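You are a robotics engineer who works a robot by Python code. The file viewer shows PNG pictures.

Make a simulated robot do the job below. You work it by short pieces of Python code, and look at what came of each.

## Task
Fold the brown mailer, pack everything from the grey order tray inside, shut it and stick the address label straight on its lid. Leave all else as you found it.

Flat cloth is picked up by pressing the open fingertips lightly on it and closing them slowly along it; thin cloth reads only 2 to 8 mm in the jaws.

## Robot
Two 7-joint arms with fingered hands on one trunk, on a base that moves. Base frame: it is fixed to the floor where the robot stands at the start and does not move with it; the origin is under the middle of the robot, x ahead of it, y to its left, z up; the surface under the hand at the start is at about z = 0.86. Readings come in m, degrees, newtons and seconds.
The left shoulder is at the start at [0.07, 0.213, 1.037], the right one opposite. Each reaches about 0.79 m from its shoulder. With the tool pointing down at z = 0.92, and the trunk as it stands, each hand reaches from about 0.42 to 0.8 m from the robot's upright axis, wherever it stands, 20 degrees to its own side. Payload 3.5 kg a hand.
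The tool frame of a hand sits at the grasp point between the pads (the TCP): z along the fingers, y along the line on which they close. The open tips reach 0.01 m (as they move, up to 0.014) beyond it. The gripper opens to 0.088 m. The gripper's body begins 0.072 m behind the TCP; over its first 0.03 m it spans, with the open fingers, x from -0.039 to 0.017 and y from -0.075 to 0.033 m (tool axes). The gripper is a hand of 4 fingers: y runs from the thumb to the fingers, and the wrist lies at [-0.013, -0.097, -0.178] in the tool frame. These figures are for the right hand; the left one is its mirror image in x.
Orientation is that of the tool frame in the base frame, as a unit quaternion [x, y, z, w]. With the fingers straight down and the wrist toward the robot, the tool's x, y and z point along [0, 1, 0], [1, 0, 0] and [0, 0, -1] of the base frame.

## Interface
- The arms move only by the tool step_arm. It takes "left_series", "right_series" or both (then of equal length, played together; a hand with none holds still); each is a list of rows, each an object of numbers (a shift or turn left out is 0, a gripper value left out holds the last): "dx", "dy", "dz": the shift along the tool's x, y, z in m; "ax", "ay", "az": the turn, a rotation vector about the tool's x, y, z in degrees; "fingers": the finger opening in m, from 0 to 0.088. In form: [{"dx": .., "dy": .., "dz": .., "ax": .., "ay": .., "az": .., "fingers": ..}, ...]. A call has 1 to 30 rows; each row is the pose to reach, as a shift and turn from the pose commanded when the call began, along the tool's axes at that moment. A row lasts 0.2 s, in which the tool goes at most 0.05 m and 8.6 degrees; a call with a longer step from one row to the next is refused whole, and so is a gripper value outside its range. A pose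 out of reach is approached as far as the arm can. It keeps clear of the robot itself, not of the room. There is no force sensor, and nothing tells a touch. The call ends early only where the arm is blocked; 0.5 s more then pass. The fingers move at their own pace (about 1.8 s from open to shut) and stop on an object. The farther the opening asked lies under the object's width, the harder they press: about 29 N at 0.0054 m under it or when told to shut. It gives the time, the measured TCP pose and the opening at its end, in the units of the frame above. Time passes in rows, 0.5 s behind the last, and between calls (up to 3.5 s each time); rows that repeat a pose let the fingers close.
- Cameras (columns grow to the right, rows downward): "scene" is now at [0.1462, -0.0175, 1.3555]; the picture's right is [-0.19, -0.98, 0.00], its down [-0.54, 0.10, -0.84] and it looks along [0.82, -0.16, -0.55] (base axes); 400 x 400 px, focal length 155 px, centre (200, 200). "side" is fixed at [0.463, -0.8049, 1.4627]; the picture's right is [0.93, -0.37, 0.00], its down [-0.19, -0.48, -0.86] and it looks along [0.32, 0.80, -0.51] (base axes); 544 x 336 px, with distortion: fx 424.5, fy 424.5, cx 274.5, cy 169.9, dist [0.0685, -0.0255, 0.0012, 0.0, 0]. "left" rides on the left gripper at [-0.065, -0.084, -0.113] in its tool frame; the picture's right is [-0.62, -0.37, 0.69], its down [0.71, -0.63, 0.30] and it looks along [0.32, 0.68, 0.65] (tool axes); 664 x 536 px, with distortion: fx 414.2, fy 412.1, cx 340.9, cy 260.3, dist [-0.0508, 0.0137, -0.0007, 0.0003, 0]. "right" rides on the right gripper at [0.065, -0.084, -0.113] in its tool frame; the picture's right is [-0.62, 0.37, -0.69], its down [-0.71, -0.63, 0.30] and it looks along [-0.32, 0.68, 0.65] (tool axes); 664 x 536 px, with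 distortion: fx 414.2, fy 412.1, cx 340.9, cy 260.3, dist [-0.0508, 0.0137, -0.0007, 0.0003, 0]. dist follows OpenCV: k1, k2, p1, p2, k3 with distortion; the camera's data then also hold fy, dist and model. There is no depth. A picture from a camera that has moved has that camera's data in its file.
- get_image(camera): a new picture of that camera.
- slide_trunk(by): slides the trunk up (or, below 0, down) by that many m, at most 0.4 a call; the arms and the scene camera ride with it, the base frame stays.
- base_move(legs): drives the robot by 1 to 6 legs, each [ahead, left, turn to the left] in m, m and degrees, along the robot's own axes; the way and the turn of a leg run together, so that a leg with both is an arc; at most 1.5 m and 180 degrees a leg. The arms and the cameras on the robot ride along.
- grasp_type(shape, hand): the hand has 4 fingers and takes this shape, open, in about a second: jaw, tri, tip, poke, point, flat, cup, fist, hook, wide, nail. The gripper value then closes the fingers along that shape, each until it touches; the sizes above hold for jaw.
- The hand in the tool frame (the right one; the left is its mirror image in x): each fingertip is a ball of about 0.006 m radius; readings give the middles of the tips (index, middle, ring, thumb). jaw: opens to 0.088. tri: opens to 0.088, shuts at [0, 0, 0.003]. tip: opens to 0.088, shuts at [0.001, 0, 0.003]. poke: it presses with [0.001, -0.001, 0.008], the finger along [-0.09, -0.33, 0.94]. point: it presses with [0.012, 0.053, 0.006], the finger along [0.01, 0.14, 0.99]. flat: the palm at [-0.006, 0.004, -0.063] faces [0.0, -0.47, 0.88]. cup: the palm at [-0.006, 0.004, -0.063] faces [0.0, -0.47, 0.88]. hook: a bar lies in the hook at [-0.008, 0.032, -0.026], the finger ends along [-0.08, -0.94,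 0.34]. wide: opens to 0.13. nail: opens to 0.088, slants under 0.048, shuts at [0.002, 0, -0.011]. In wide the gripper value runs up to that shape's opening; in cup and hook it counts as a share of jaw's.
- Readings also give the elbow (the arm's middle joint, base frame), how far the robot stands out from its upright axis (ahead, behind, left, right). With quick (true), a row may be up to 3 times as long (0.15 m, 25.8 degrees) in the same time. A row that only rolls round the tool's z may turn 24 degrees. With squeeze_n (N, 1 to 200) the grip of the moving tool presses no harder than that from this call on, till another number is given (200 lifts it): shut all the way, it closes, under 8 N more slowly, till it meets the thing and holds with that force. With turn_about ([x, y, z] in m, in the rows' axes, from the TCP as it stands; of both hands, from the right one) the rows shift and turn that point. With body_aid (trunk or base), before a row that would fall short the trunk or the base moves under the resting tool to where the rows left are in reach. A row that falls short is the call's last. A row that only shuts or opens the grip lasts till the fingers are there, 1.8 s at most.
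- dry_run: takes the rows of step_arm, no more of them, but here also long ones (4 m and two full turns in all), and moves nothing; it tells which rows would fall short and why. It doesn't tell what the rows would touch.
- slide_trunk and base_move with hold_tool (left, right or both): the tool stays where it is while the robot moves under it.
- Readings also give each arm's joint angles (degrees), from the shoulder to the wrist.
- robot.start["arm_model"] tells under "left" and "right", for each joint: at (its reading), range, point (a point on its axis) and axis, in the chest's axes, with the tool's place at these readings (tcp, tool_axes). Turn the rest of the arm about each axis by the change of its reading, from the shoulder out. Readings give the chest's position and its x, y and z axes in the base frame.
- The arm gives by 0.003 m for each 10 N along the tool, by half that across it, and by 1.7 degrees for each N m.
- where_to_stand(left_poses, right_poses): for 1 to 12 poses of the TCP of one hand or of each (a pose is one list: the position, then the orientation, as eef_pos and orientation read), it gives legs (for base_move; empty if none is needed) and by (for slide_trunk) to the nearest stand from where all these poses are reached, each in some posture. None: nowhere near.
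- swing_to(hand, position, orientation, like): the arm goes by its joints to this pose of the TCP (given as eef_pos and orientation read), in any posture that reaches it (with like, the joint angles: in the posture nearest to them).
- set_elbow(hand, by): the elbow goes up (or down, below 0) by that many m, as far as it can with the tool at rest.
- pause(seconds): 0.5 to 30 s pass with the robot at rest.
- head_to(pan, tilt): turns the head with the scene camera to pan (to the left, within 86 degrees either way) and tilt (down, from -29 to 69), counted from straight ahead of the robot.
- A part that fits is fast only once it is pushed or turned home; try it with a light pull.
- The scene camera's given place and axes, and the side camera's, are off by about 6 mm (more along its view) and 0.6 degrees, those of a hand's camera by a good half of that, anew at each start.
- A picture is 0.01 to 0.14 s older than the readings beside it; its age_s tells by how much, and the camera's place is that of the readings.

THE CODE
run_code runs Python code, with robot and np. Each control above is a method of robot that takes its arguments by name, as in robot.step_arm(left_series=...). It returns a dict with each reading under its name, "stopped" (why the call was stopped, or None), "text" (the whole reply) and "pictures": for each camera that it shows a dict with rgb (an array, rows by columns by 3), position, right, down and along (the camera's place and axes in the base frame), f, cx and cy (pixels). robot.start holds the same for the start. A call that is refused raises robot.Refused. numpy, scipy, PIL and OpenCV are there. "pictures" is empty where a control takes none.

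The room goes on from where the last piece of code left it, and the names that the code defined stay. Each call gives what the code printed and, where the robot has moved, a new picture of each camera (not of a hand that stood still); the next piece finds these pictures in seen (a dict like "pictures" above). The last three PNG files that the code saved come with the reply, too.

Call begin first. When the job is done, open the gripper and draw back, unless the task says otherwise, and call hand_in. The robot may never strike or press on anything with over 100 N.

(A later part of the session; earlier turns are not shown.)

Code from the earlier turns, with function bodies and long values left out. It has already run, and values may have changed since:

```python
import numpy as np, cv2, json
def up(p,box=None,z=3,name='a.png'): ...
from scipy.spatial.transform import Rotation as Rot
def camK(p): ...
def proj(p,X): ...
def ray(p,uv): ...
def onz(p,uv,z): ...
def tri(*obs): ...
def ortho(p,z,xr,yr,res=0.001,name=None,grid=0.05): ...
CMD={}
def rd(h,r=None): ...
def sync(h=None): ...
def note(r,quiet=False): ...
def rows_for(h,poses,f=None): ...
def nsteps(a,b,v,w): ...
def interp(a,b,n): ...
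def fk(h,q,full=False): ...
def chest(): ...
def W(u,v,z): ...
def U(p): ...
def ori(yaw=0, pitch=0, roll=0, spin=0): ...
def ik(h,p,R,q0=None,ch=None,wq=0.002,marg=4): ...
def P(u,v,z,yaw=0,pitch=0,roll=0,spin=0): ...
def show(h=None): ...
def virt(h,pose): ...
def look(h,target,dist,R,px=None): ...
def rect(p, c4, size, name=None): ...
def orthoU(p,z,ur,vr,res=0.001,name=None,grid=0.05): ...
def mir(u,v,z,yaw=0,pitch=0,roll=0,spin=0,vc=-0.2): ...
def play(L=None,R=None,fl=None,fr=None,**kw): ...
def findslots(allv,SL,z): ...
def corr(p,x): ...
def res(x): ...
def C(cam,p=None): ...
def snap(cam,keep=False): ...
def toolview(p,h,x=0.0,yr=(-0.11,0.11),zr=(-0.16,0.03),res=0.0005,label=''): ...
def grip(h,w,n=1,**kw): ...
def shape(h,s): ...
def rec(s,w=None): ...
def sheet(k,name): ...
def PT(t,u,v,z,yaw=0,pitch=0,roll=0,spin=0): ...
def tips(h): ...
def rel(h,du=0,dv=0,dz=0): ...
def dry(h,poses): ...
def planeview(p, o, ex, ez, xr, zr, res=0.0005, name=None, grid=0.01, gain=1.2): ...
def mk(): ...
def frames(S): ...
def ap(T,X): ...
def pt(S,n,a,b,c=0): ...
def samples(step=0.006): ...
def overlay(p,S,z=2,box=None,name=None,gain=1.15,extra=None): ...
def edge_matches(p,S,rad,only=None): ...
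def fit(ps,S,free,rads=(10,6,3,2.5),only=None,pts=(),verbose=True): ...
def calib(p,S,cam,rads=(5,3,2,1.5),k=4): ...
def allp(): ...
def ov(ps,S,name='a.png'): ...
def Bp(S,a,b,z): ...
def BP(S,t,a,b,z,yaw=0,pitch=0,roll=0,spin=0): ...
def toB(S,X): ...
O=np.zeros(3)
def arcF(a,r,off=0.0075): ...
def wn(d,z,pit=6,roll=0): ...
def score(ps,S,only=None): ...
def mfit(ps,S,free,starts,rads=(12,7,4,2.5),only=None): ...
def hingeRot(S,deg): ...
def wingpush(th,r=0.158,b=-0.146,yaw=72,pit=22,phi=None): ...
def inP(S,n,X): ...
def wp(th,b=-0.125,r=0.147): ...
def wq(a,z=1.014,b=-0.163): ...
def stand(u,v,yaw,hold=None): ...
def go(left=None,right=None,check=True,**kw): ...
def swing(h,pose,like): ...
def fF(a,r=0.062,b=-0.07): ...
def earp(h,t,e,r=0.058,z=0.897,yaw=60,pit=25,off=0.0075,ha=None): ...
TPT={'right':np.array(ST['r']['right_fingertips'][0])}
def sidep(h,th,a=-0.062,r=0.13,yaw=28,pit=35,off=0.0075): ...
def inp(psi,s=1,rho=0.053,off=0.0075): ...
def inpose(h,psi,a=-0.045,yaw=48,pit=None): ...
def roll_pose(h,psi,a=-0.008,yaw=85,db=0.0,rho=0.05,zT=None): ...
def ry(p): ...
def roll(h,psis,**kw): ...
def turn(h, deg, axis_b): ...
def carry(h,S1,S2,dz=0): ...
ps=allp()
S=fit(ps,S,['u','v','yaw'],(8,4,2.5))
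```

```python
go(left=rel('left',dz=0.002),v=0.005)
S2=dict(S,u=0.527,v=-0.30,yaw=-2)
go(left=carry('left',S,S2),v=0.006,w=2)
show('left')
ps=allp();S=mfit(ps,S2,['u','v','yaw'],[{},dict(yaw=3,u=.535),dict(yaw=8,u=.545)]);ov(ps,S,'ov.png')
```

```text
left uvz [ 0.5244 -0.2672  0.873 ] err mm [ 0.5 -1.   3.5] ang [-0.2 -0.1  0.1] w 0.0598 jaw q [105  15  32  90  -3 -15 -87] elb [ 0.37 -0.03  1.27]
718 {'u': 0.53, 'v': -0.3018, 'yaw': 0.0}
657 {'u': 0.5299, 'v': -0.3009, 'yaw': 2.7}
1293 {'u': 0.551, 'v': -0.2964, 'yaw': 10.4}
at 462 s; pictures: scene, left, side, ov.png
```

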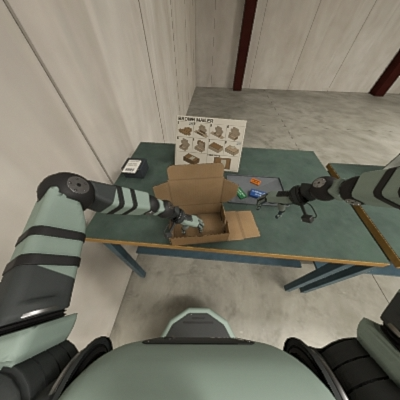

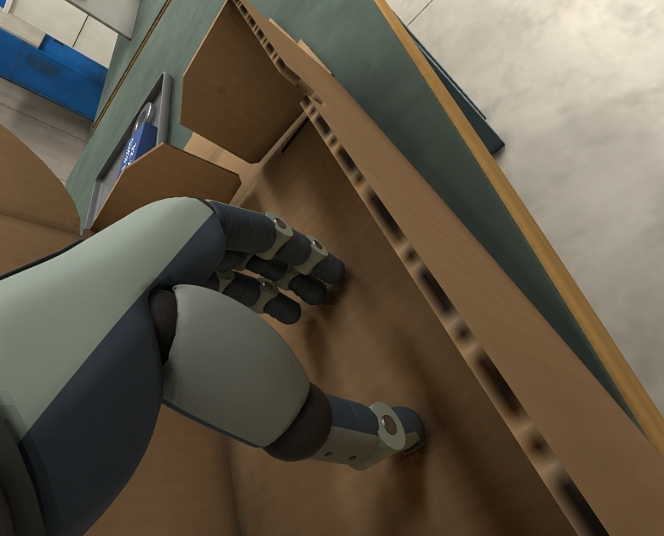

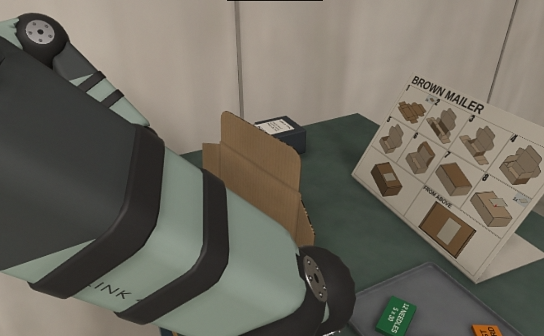

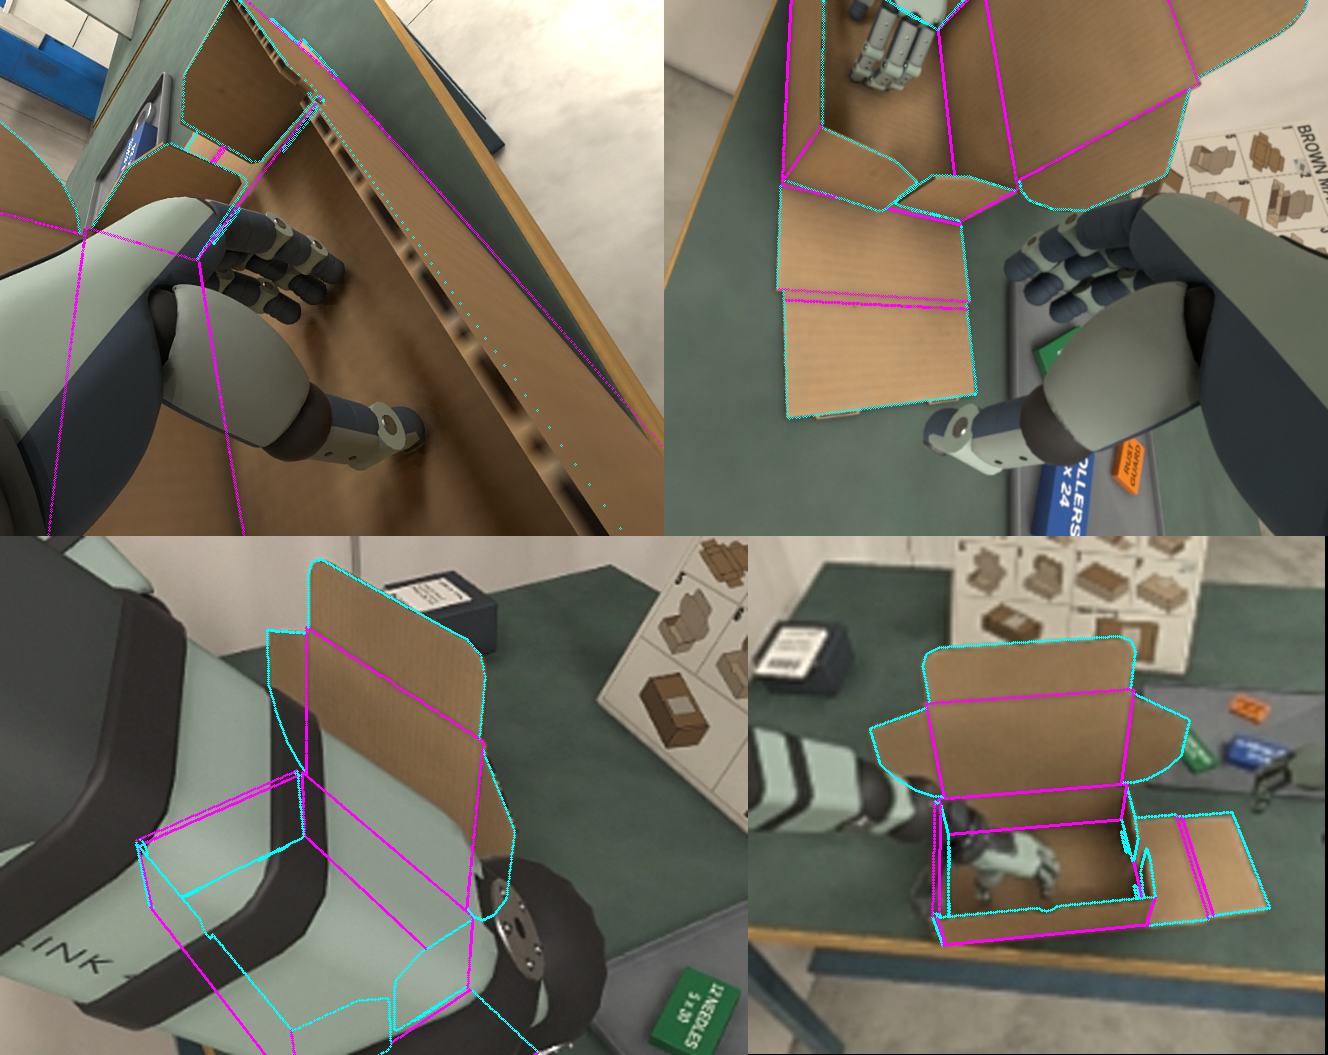

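```python
go(left=rel('left',dz=0.018))
grip('left',0.088)
go(left=P(0.53,-0.32,0.886,-90))
go(left=P(0.465,-0.32,0.886,-90),v=0.006)
show('left');print(np.array(tips('left')))
S2=dict(S,u=0.53,v=-0.30,yaw=-2)
ps=allp();S=mfit(ps,S2,['u','v','yaw'],[{},dict(yaw=3,u=.535),dict(yaw=8,u=.545)]);ov(ps,S,'ov.png')
```

```text
left uvz [ 0.4643 -0.3214  0.8862] err mm [-0.7 -1.4  0.2] ang [ 0.   0.2 -0.2] w 0.0876 jaw q [108   9  34  98  -2 -14 -90] elb [ 0.37 -0.06  1.29]
[[ 0.4591 -0.371   0.8847]
 [ 0.4738 -0.3713  0.8815]
 [ 0.4876 -0.3707  0.8864]
 [ 0.4646 -0.2719  0.8851]]
1109 {'u': 0.5226, 'v': -0.3033, 'yaw': 4.5}
1112 {'u': 0.5227, 'v': -0.3033, 'yaw': 4.5}
596 {'u': 0.5474, 'v': -0.3015, 'yaw': 6.2}
at 468 s; pictures: scene, left, side, ov.png
```

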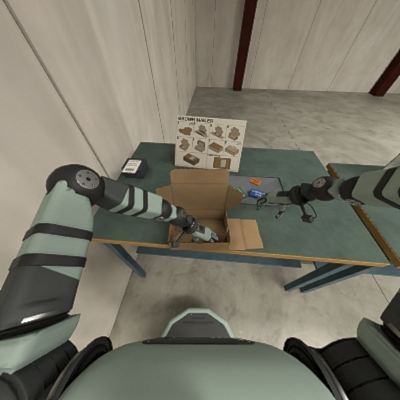

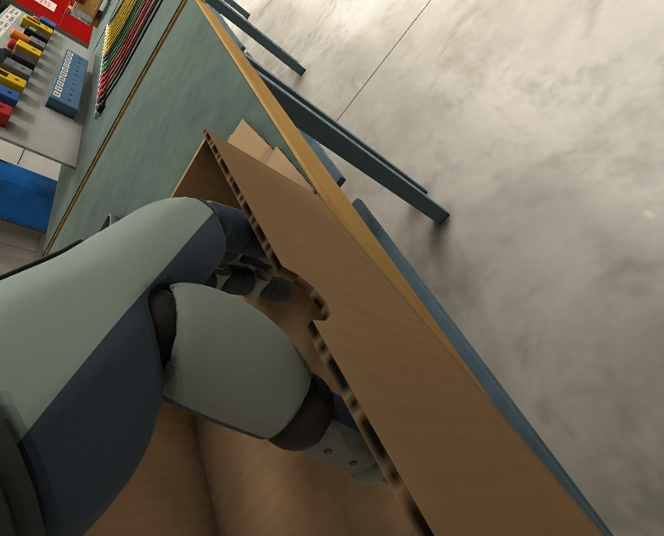

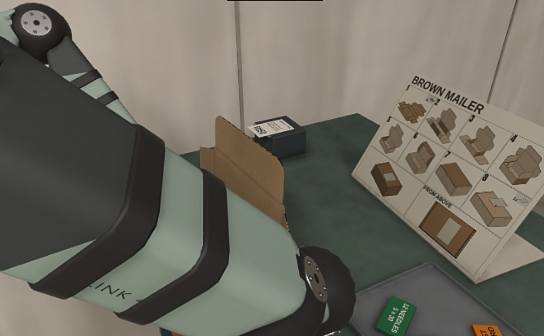

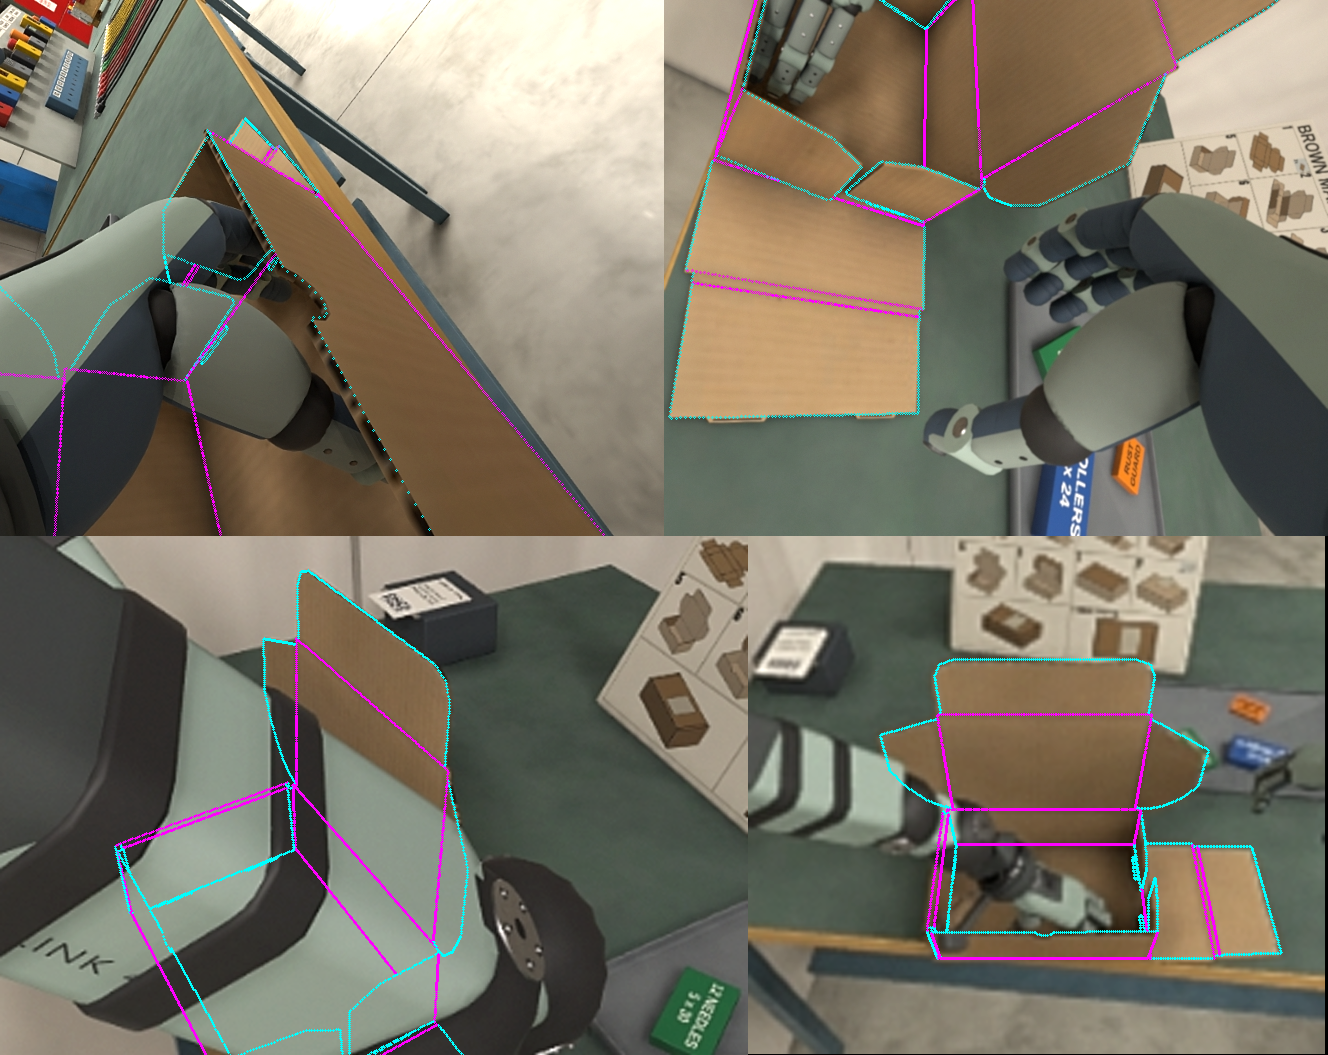

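```python
def rotz(h,c,deg):
    p,R=CMD[h];c=W(*c);Q=Rot.from_euler('z',deg,degrees=True);return (c+Q.apply(p-c),Q*R)
go(left=rel('left',du=0.003,dv=-0.012),v=0.006)
go(left=rotz('left',(0.4676,-0.284,0.886),-8),v=0.006,w=1.5)
show('left')
S2=dict(S,u=0.522,v=-0.305,yaw=-1)
ps=allp();S=mfit(ps,S2,['u','v','yaw'],[{},dict(yaw=2,u=.522),dict(yaw=4,u=.522)]);ov(ps,S,'ov.png')
```

```text
left uvz [ 0.4597 -0.3331  0.887 ] err mm [-1.6 -1.5  1. ] ang [-0.1  0.1 -0.2] w 0.0864 jaw q [108   6  33  95  -4 -20 -94] elb [ 0.38 -0.08  1.29]
1092 {'u': 0.5156, 'v': -0.3031, 'yaw': 2.2}
1092 {'u': 0.5156, 'v': -0.3031, 'yaw': 2.2}
1092 {'u': 0.5157, 'v': -0.3031, 'yaw': 2.3}
at 470 s; pictures: scene, left, side, ov.png
```

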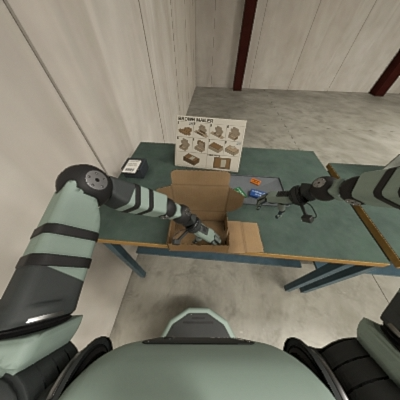

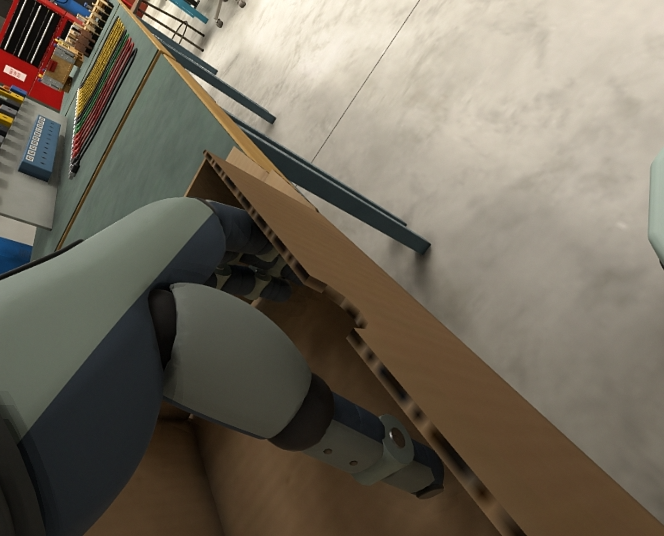

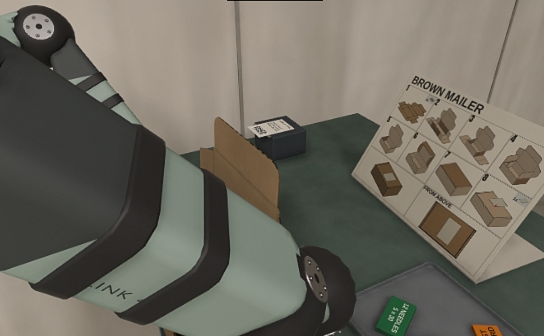

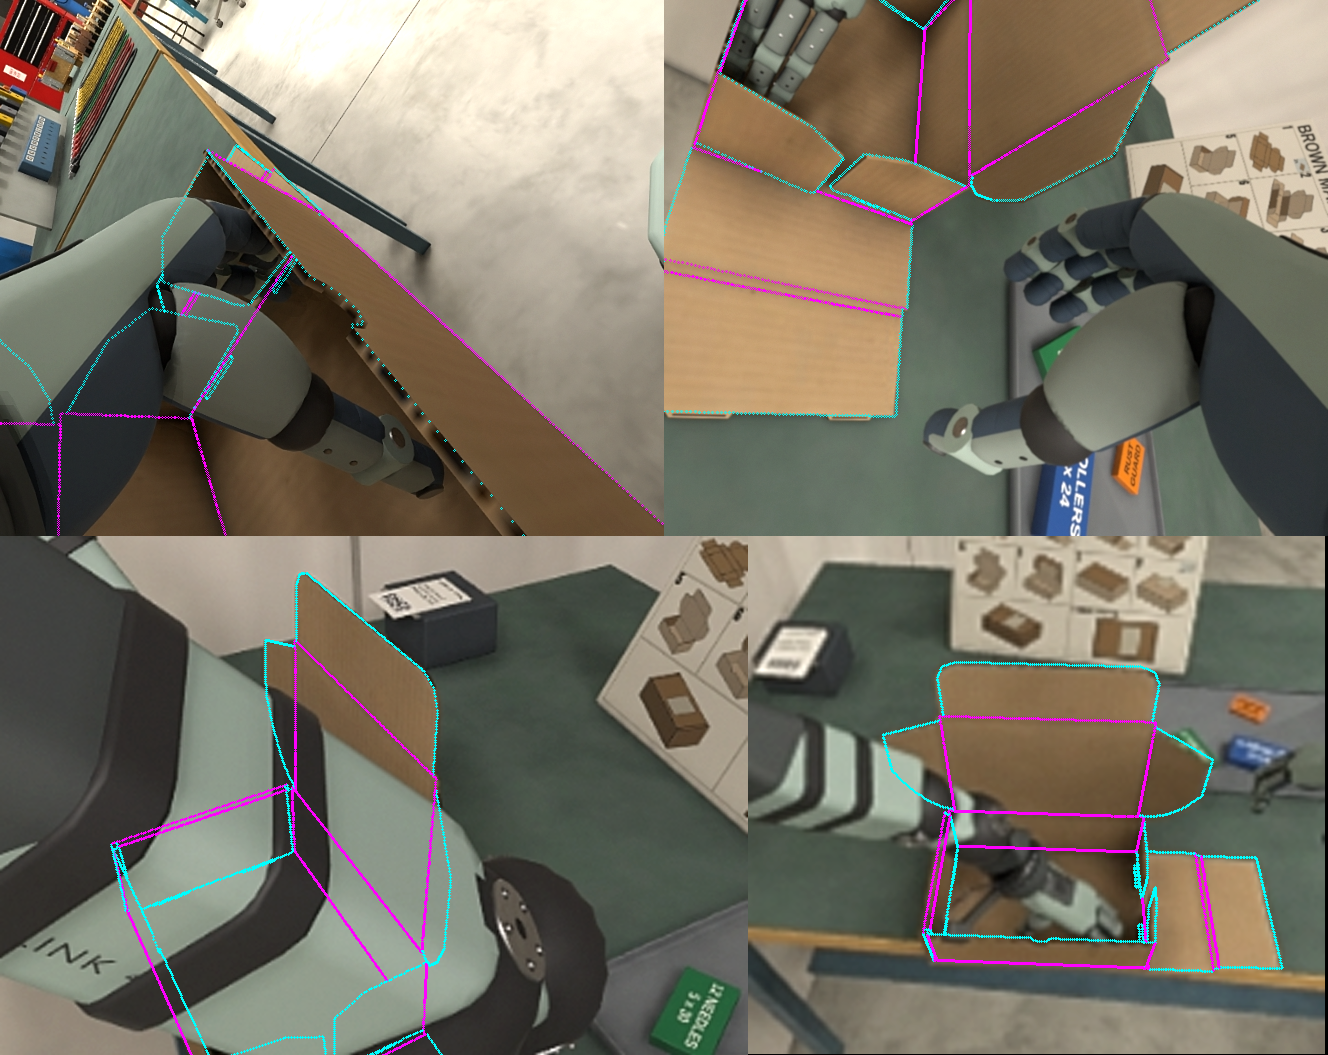

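```python
go(left=rel('left',du=-0.006),v=0.004)
go(left=rel('left',du=0.03,dv=0.01),v=0.015)
grip('left',0.06)
S.update(u=.512,yaw=1)
go(left=BP(S,O,0.008,0.035,0.886,-78))
go(left=BP(S,O,0.008,0.035,0.866,-78),v=0.008)
show('left');print(toB(S,np.array(tips('left'))))
ps=allp();S=fit(ps,S,['u','v','yaw'],(8,4,2.5));ov(ps,S,'ov.png')
print(pt(S,'iR',-0.073,-0.255,0),pt(S,'iR',-0.073,-0.28,0))
orthoU(ps[3],0.861,(0.38,0.66),(-0.66,-0.10),0.0005,'o.png')
```

```text
left uvz [ 0.5193 -0.271   0.8732] err mm [-0.1 -3.1  7.2] ang [-0.1 -0.5 -0.4] w 0.0602 jaw q [105  15  32  91  -3 -14 -87] elb [ 0.37 -0.04  1.27]
[[ 0.0103 -0.0044  0.87  ]
 [ 0.0244 -0.0009  0.8704]
 [ 0.0382  0.0023  0.8731]
 [ 0.0001  0.0688  0.8701]]
{'u': 0.5107, 'v': -0.3039, 'yaw': 1.7} n 1124 med 0.78
[ 0.4452 -0.5609  0.861 ] [ 0.446  -0.5859  0.861 ]
at 476 s; pictures: scene, left, side, ov.png, o.png
```

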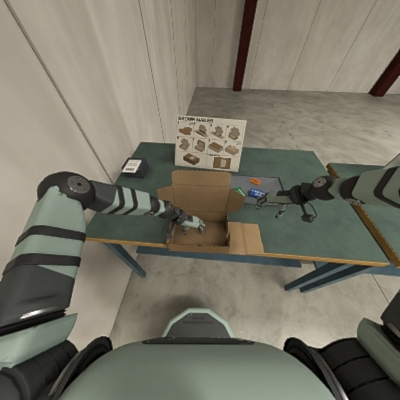

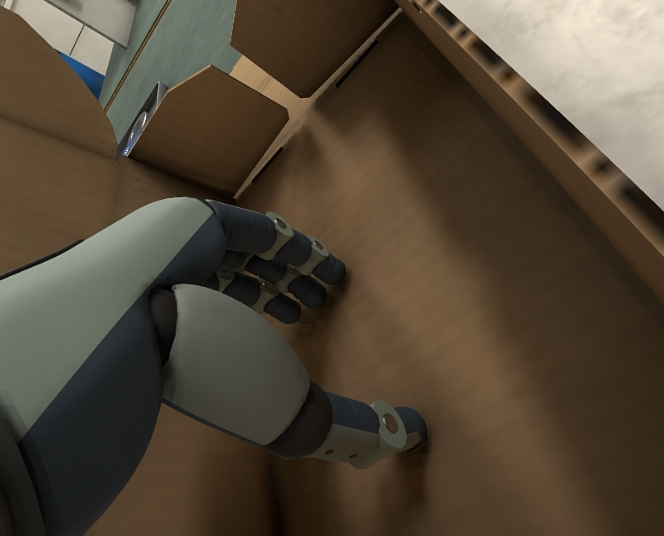

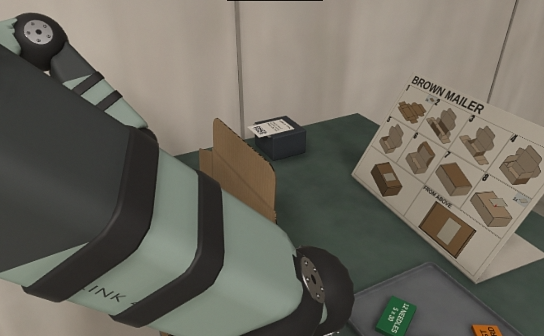

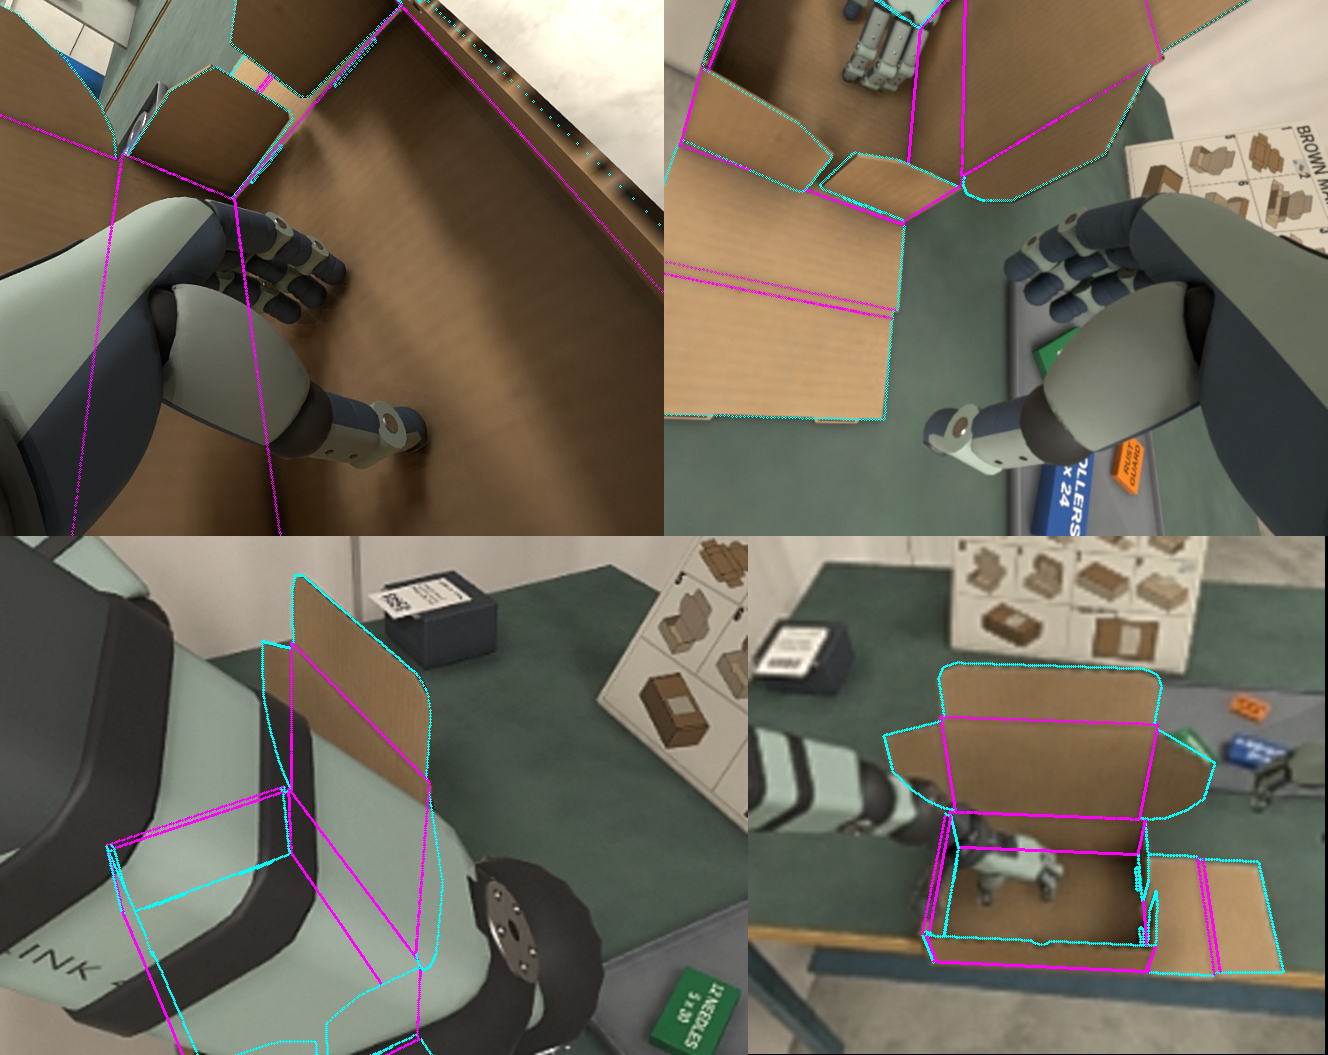

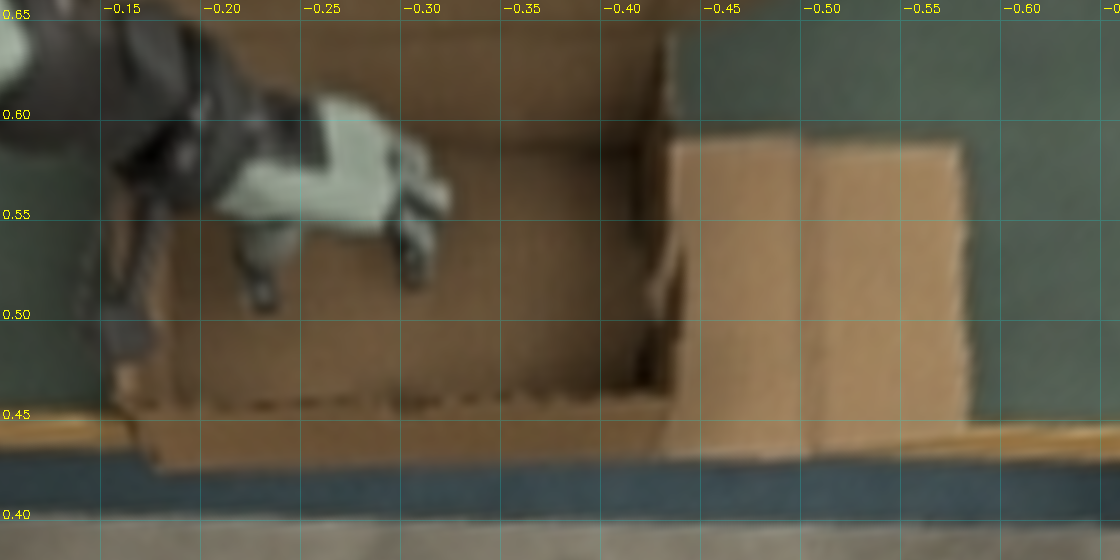

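```python
print(TPT)
q0=BP(S,TPT['right'],0.02,-0.168,1.03,30,45)
q1=BP(S,TPT['right'],0.095,-0.166,1.03,30,45)
go(right=BP(S,TPT['right'],0.0,-0.22,1.04,35,35))
shape('right','point')
go(right=q0)
print(pt(S,'wR',0.25,-0.168,0), toB(S,pt(S,'wR',0.25,-0.168,0)))
go(right=q1,v=0.008)
show('right');show('left')
ps=allp();S=mfit(ps,S,['B','lid','wR'],[dict(wR=-10,lid=-5),dict(wR=-20,lid=-2),dict(wR=0,lid=-8)]);ov(ps,S,'ov.png')
```

```text
{'right': array([0.0126, 0.0527, 0.0007]), 'left': array([-0.0113,  0.0532,  0.0016])}
[ 0.5854 -0.4659  1.0332] [ 0.0699 -0.1642  1.0332]
right uvz [ 0.5893 -0.4986  0.9944] err mm [ 4.3 -1.1  1.2] ang [0.1 0.  0.6] w 0.0805 point q [107  55  19 114 -53  20 -99] elb [ 0.31 -0.77  1.25]
left uvz [ 0.5196 -0.2727  0.8727] err mm [ 0.2 -4.7  6.7] ang [-0.1 -0.1 -0.3] w 0.0522 jaw q [105  15  32  91  -3 -15 -87] elb [ 0.37 -0.04  1.27]
1163 {'B': 85.2, 'lid': -6.9, 'wR': 0.8}
1163 {'B': 85.2, 'lid': -7.0, 'wR': 0.8}
1162 {'B': 85.1, 'lid': -6.9, 'wR': 0.8}
at 484 s; pictures: scene, right, left, side, ov.png
```

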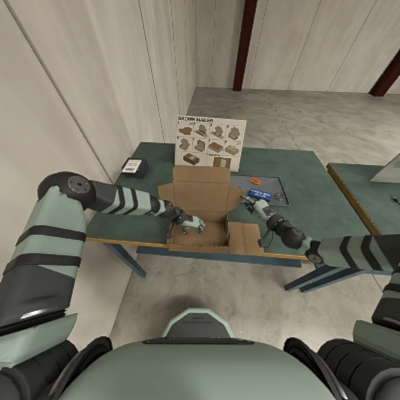

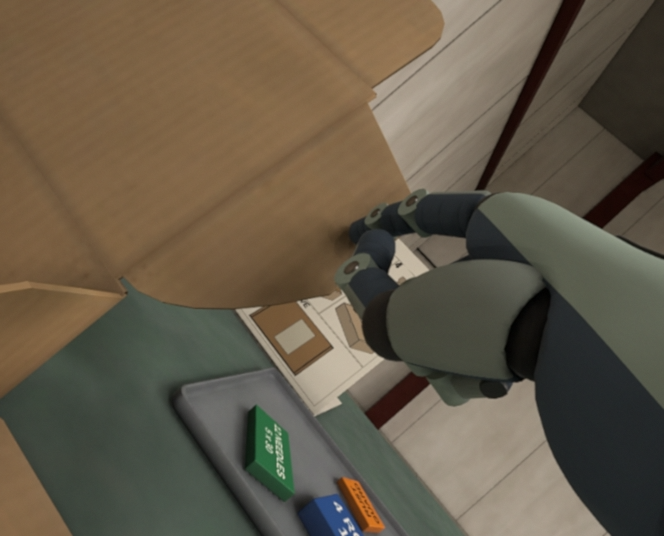

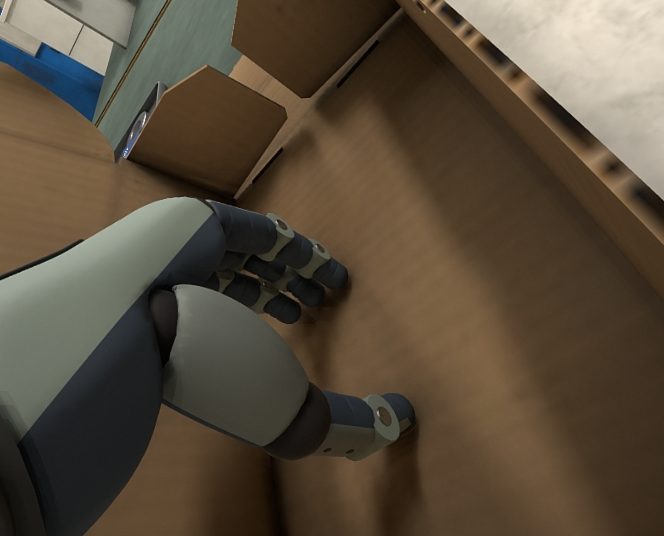

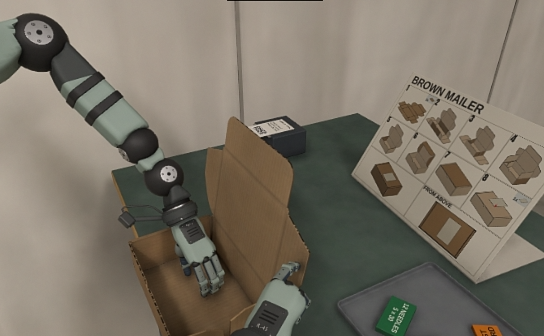

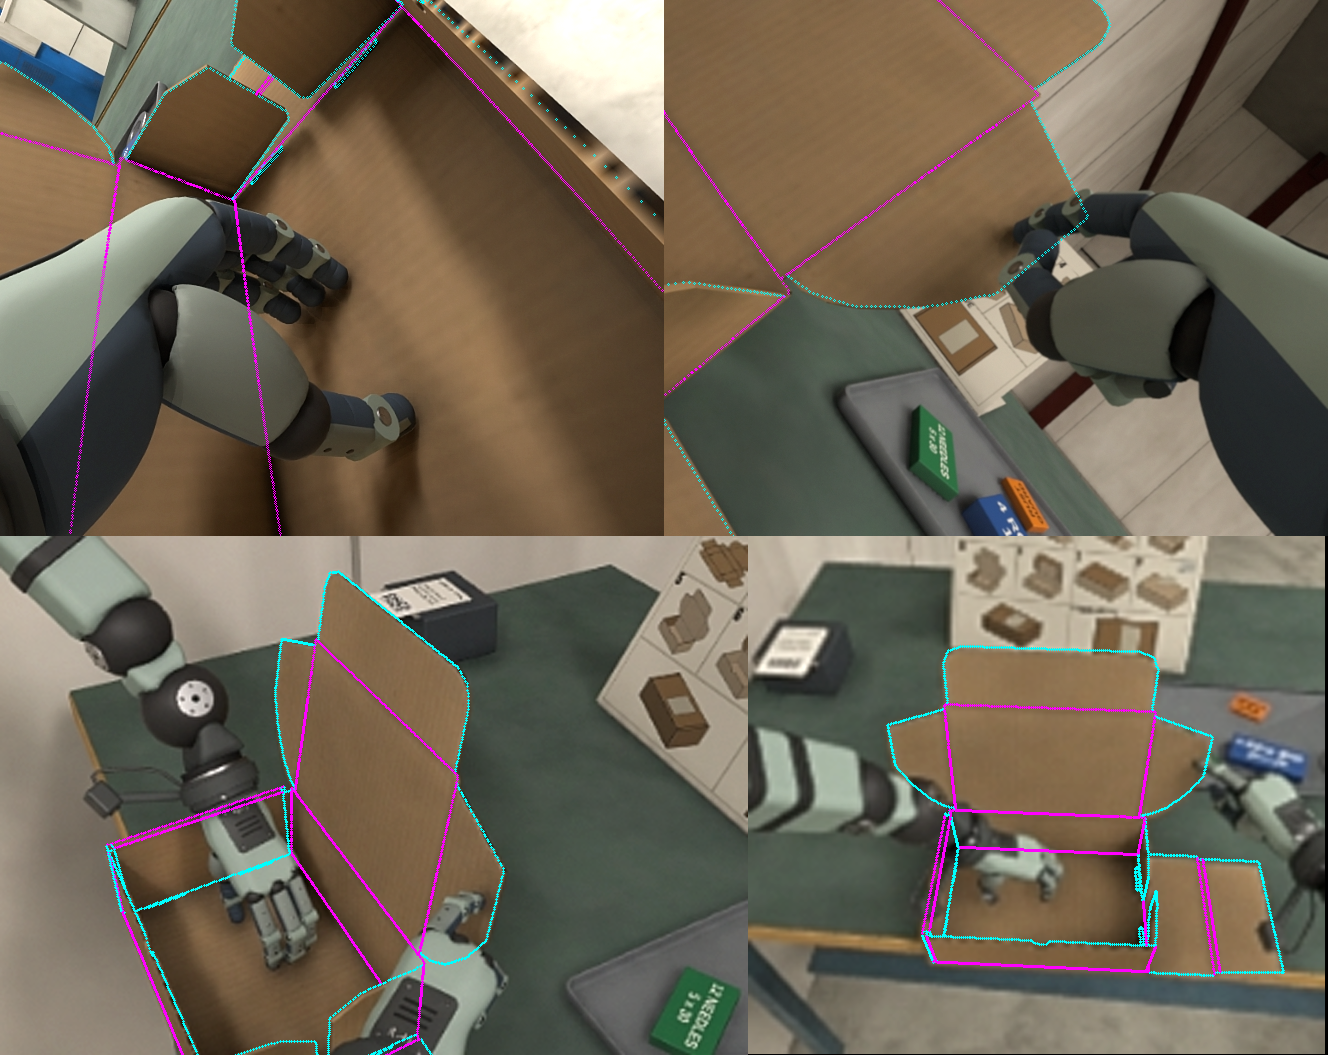

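```python
go(right=BP(S,TPT['right'],0.122,-0.163,1.026,30,45),v=0.008)
ps=allp();S=mfit(ps,S,['B','lid','wR'],[dict(wR=-10,lid=-15),dict(wR=-20,lid=-10),dict(wR=0,lid=-20)])
go(right=q0,v=0.015)
ps=allp();S=mfit(ps,S,['u','v','yaw','B','lid','wR'],[dict(wR=10,lid=-5,B=87),dict(wR=0,lid=-10,B=87),dict(wR=20,lid=0,B=87)]);ov(ps,S,'ov.png')
```

```text
1259 {'B': 85.4, 'lid': -10.3, 'wR': -21.5}
1259 {'B': 85.4, 'lid': -10.3, 'wR': -21.5}
1259 {'B': 85.4, 'lid': -10.3, 'wR': -21.5}
1349 {'u': 0.5105, 'v': -0.3052, 'yaw': 1.9, 'B': 85.1, 'lid': -2.2, 'wR': -2.0}
1348 {'u': 0.5105, 'v': -0.3052, 'yaw': 1.9, 'B': 85.1, 'lid': -2.2, 'wR': -2.1}
1347 {'u': 0.5105, 'v': -0.3052, 'yaw': 1.9, 'B': 85.1, 'lid': -2.2, 'wR': -2.0}
at 487 s; pictures: scene, right, side, ov.png
```

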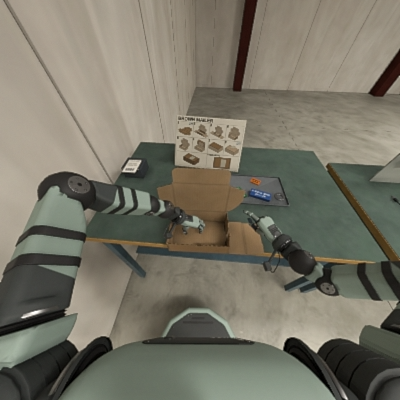

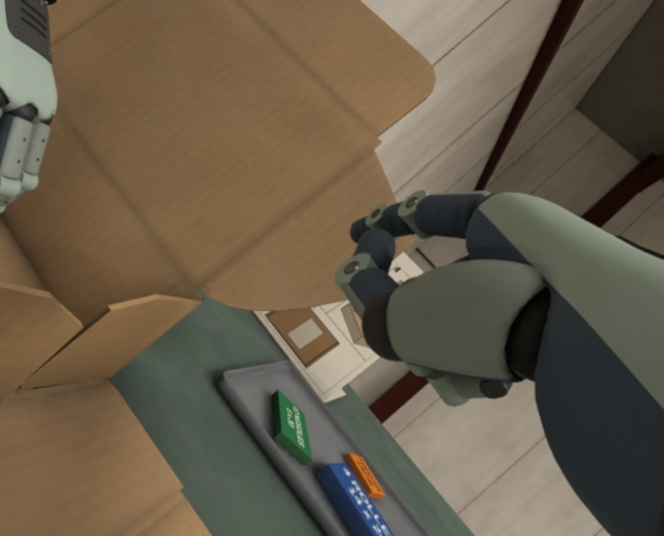

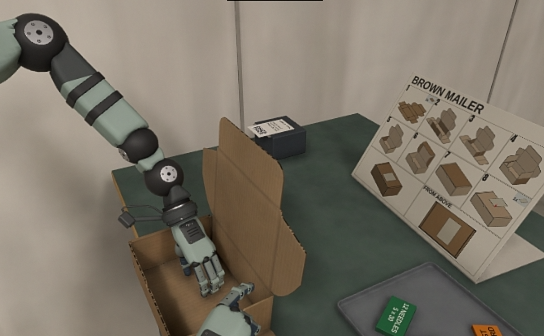

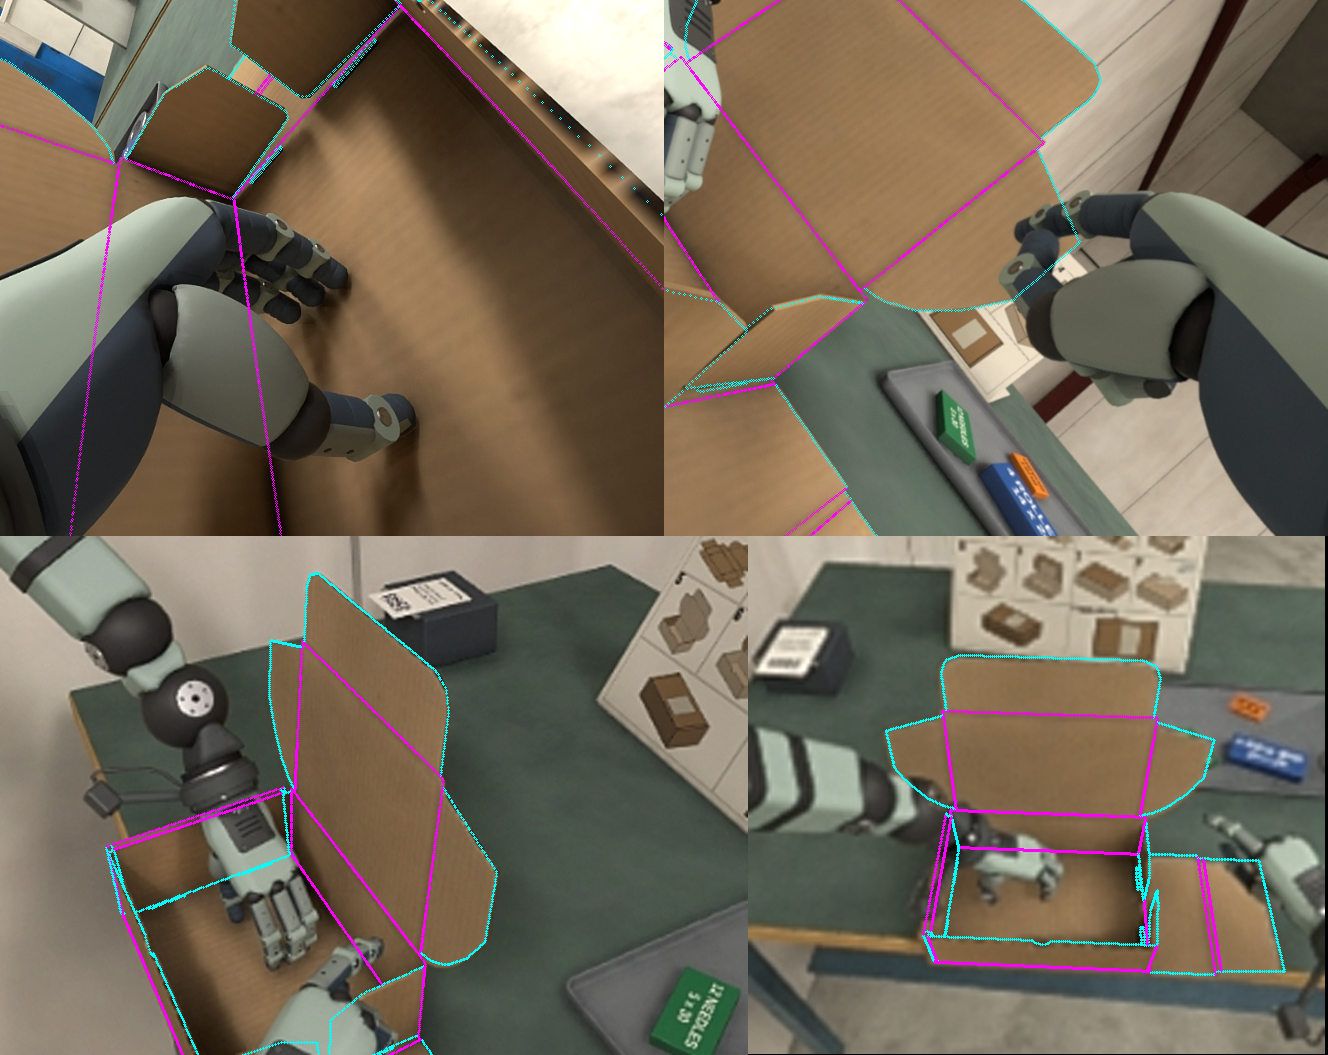

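```python
T=TPT['right']
wp=[BP(S,T,-0.04,-0.24,1.0,28,35),BP(S,T,-0.105,-0.2545,0.93,28,35),BP(S,T,-0.10,-0.2545,0.843,28,35)]
dry('right',wp)
go(right=wp)
show('right');print(toB(S,np.array(tips('right'))))
ps=allp();S=fit(ps,S,['u','v','yaw','oR'],(6,4,2.5));ov(ps,S,'ov.png')
orthoU(ps[1],0.861,(0.40,0.56),(-0.64,-0.40),0.00025,'o.png',0.01)
```

```text
every row is in reach
right fingertips at the last pose, as now bent (base frame): [[0.483, -0.514, 0.844], [0.434, -0.575, 0.849], [0.439, -0.588, 0.852], [0.453, -0.532, 0.847]]
right uvz [ 0.3914 -0.5954  0.8124] err mm [ 3.8  0.1 -0.9] ang [ 0.1 -0.   0.5] w 0.0805 point q [ 144  111  -32  111  -34  -12 -134] elb [ 0.09 -0.81  1.12]
[[-0.0965 -0.2547  0.844 ]
 [-0.1537 -0.3077  0.8483]
 [-0.1517 -0.3222  0.8508]
 [-0.1281 -0.2688  0.8461]]
{'u': 0.5105, 'v': -0.3052, 'yaw': 1.8, 'oR': 0.5} n 1557 med 0.74
at 489 s; pictures: scene, right, side, ov.png, o.png
```

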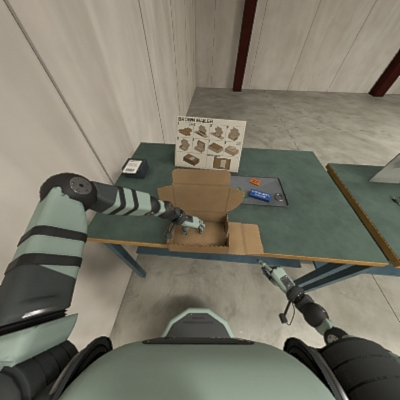

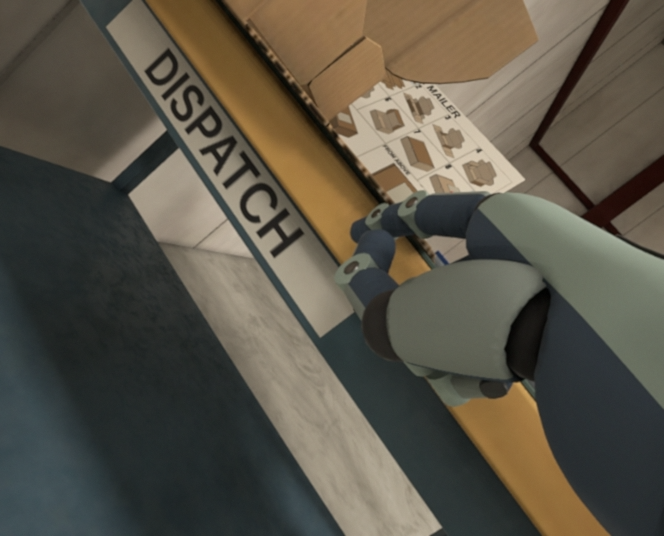

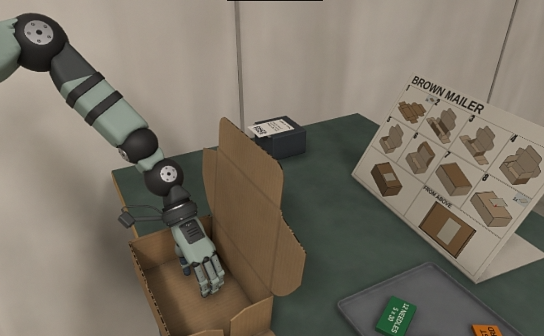

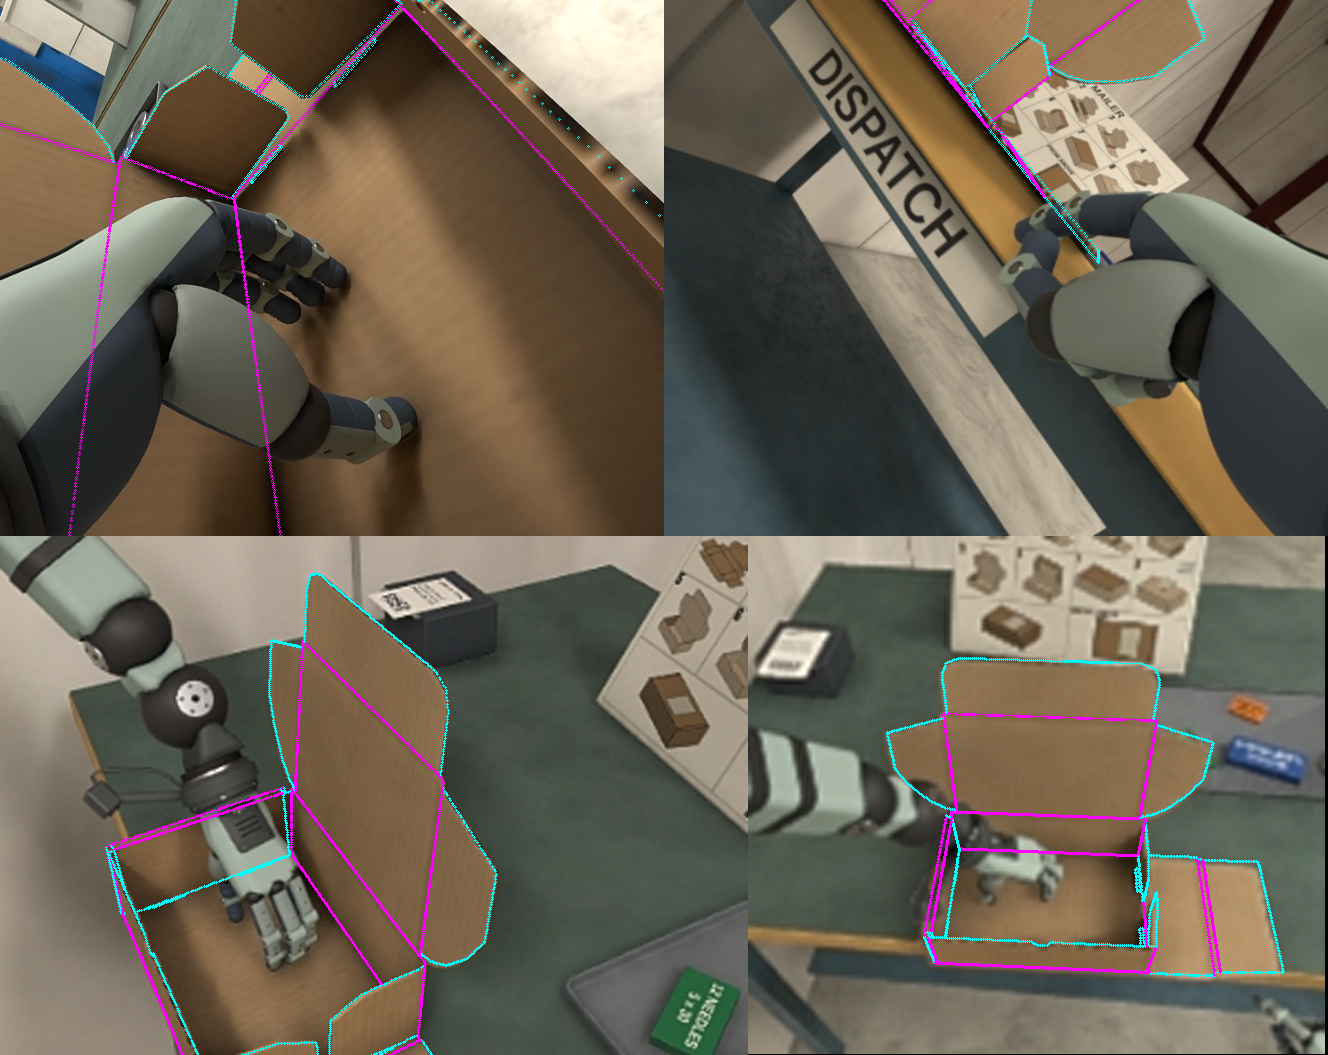

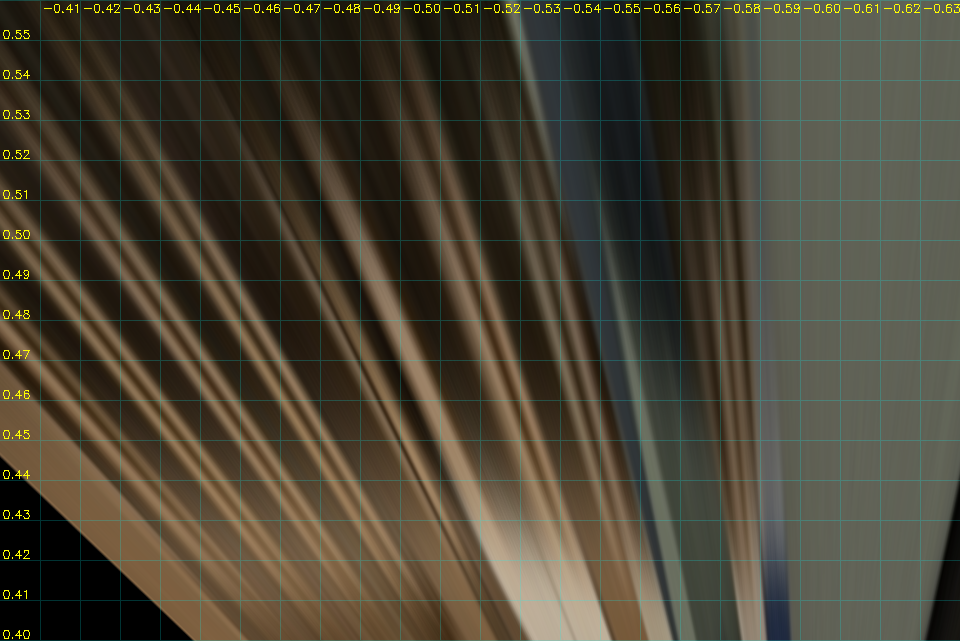

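```python
go(right=BP(S,T,-0.0775,-0.2545,0.843,28,35),v=0.008)
print(toB(S,np.array(tips('right')))[0])
go(right=BP(S,T,-0.0775,-0.2545,0.872,28,35),v=0.006)
print(toB(S,np.array(tips('right')))[0])
ps=allp();S=mfit(ps,S,['oR'],[dict(oR=8),dict(oR=0)]);ov(ps,S,'ov.png');show('right')
```

```text
[-0.0746 -0.256   0.845 ]
[-0.0753 -0.2565  0.8736]
1546 {'oR': 7.2}
1519 {'oR': 5.5}
right uvz [ 0.4127 -0.5961  0.8437] err mm [ 3.2 -1.5  1.4] ang [-0.   0.   0.7] w 0.0805 point q [ 144  105  -30  115  -34   -8 -131] elb [ 0.11 -0.83  1.14]
at 491 s; pictures: scene, right, side, ov.png
```

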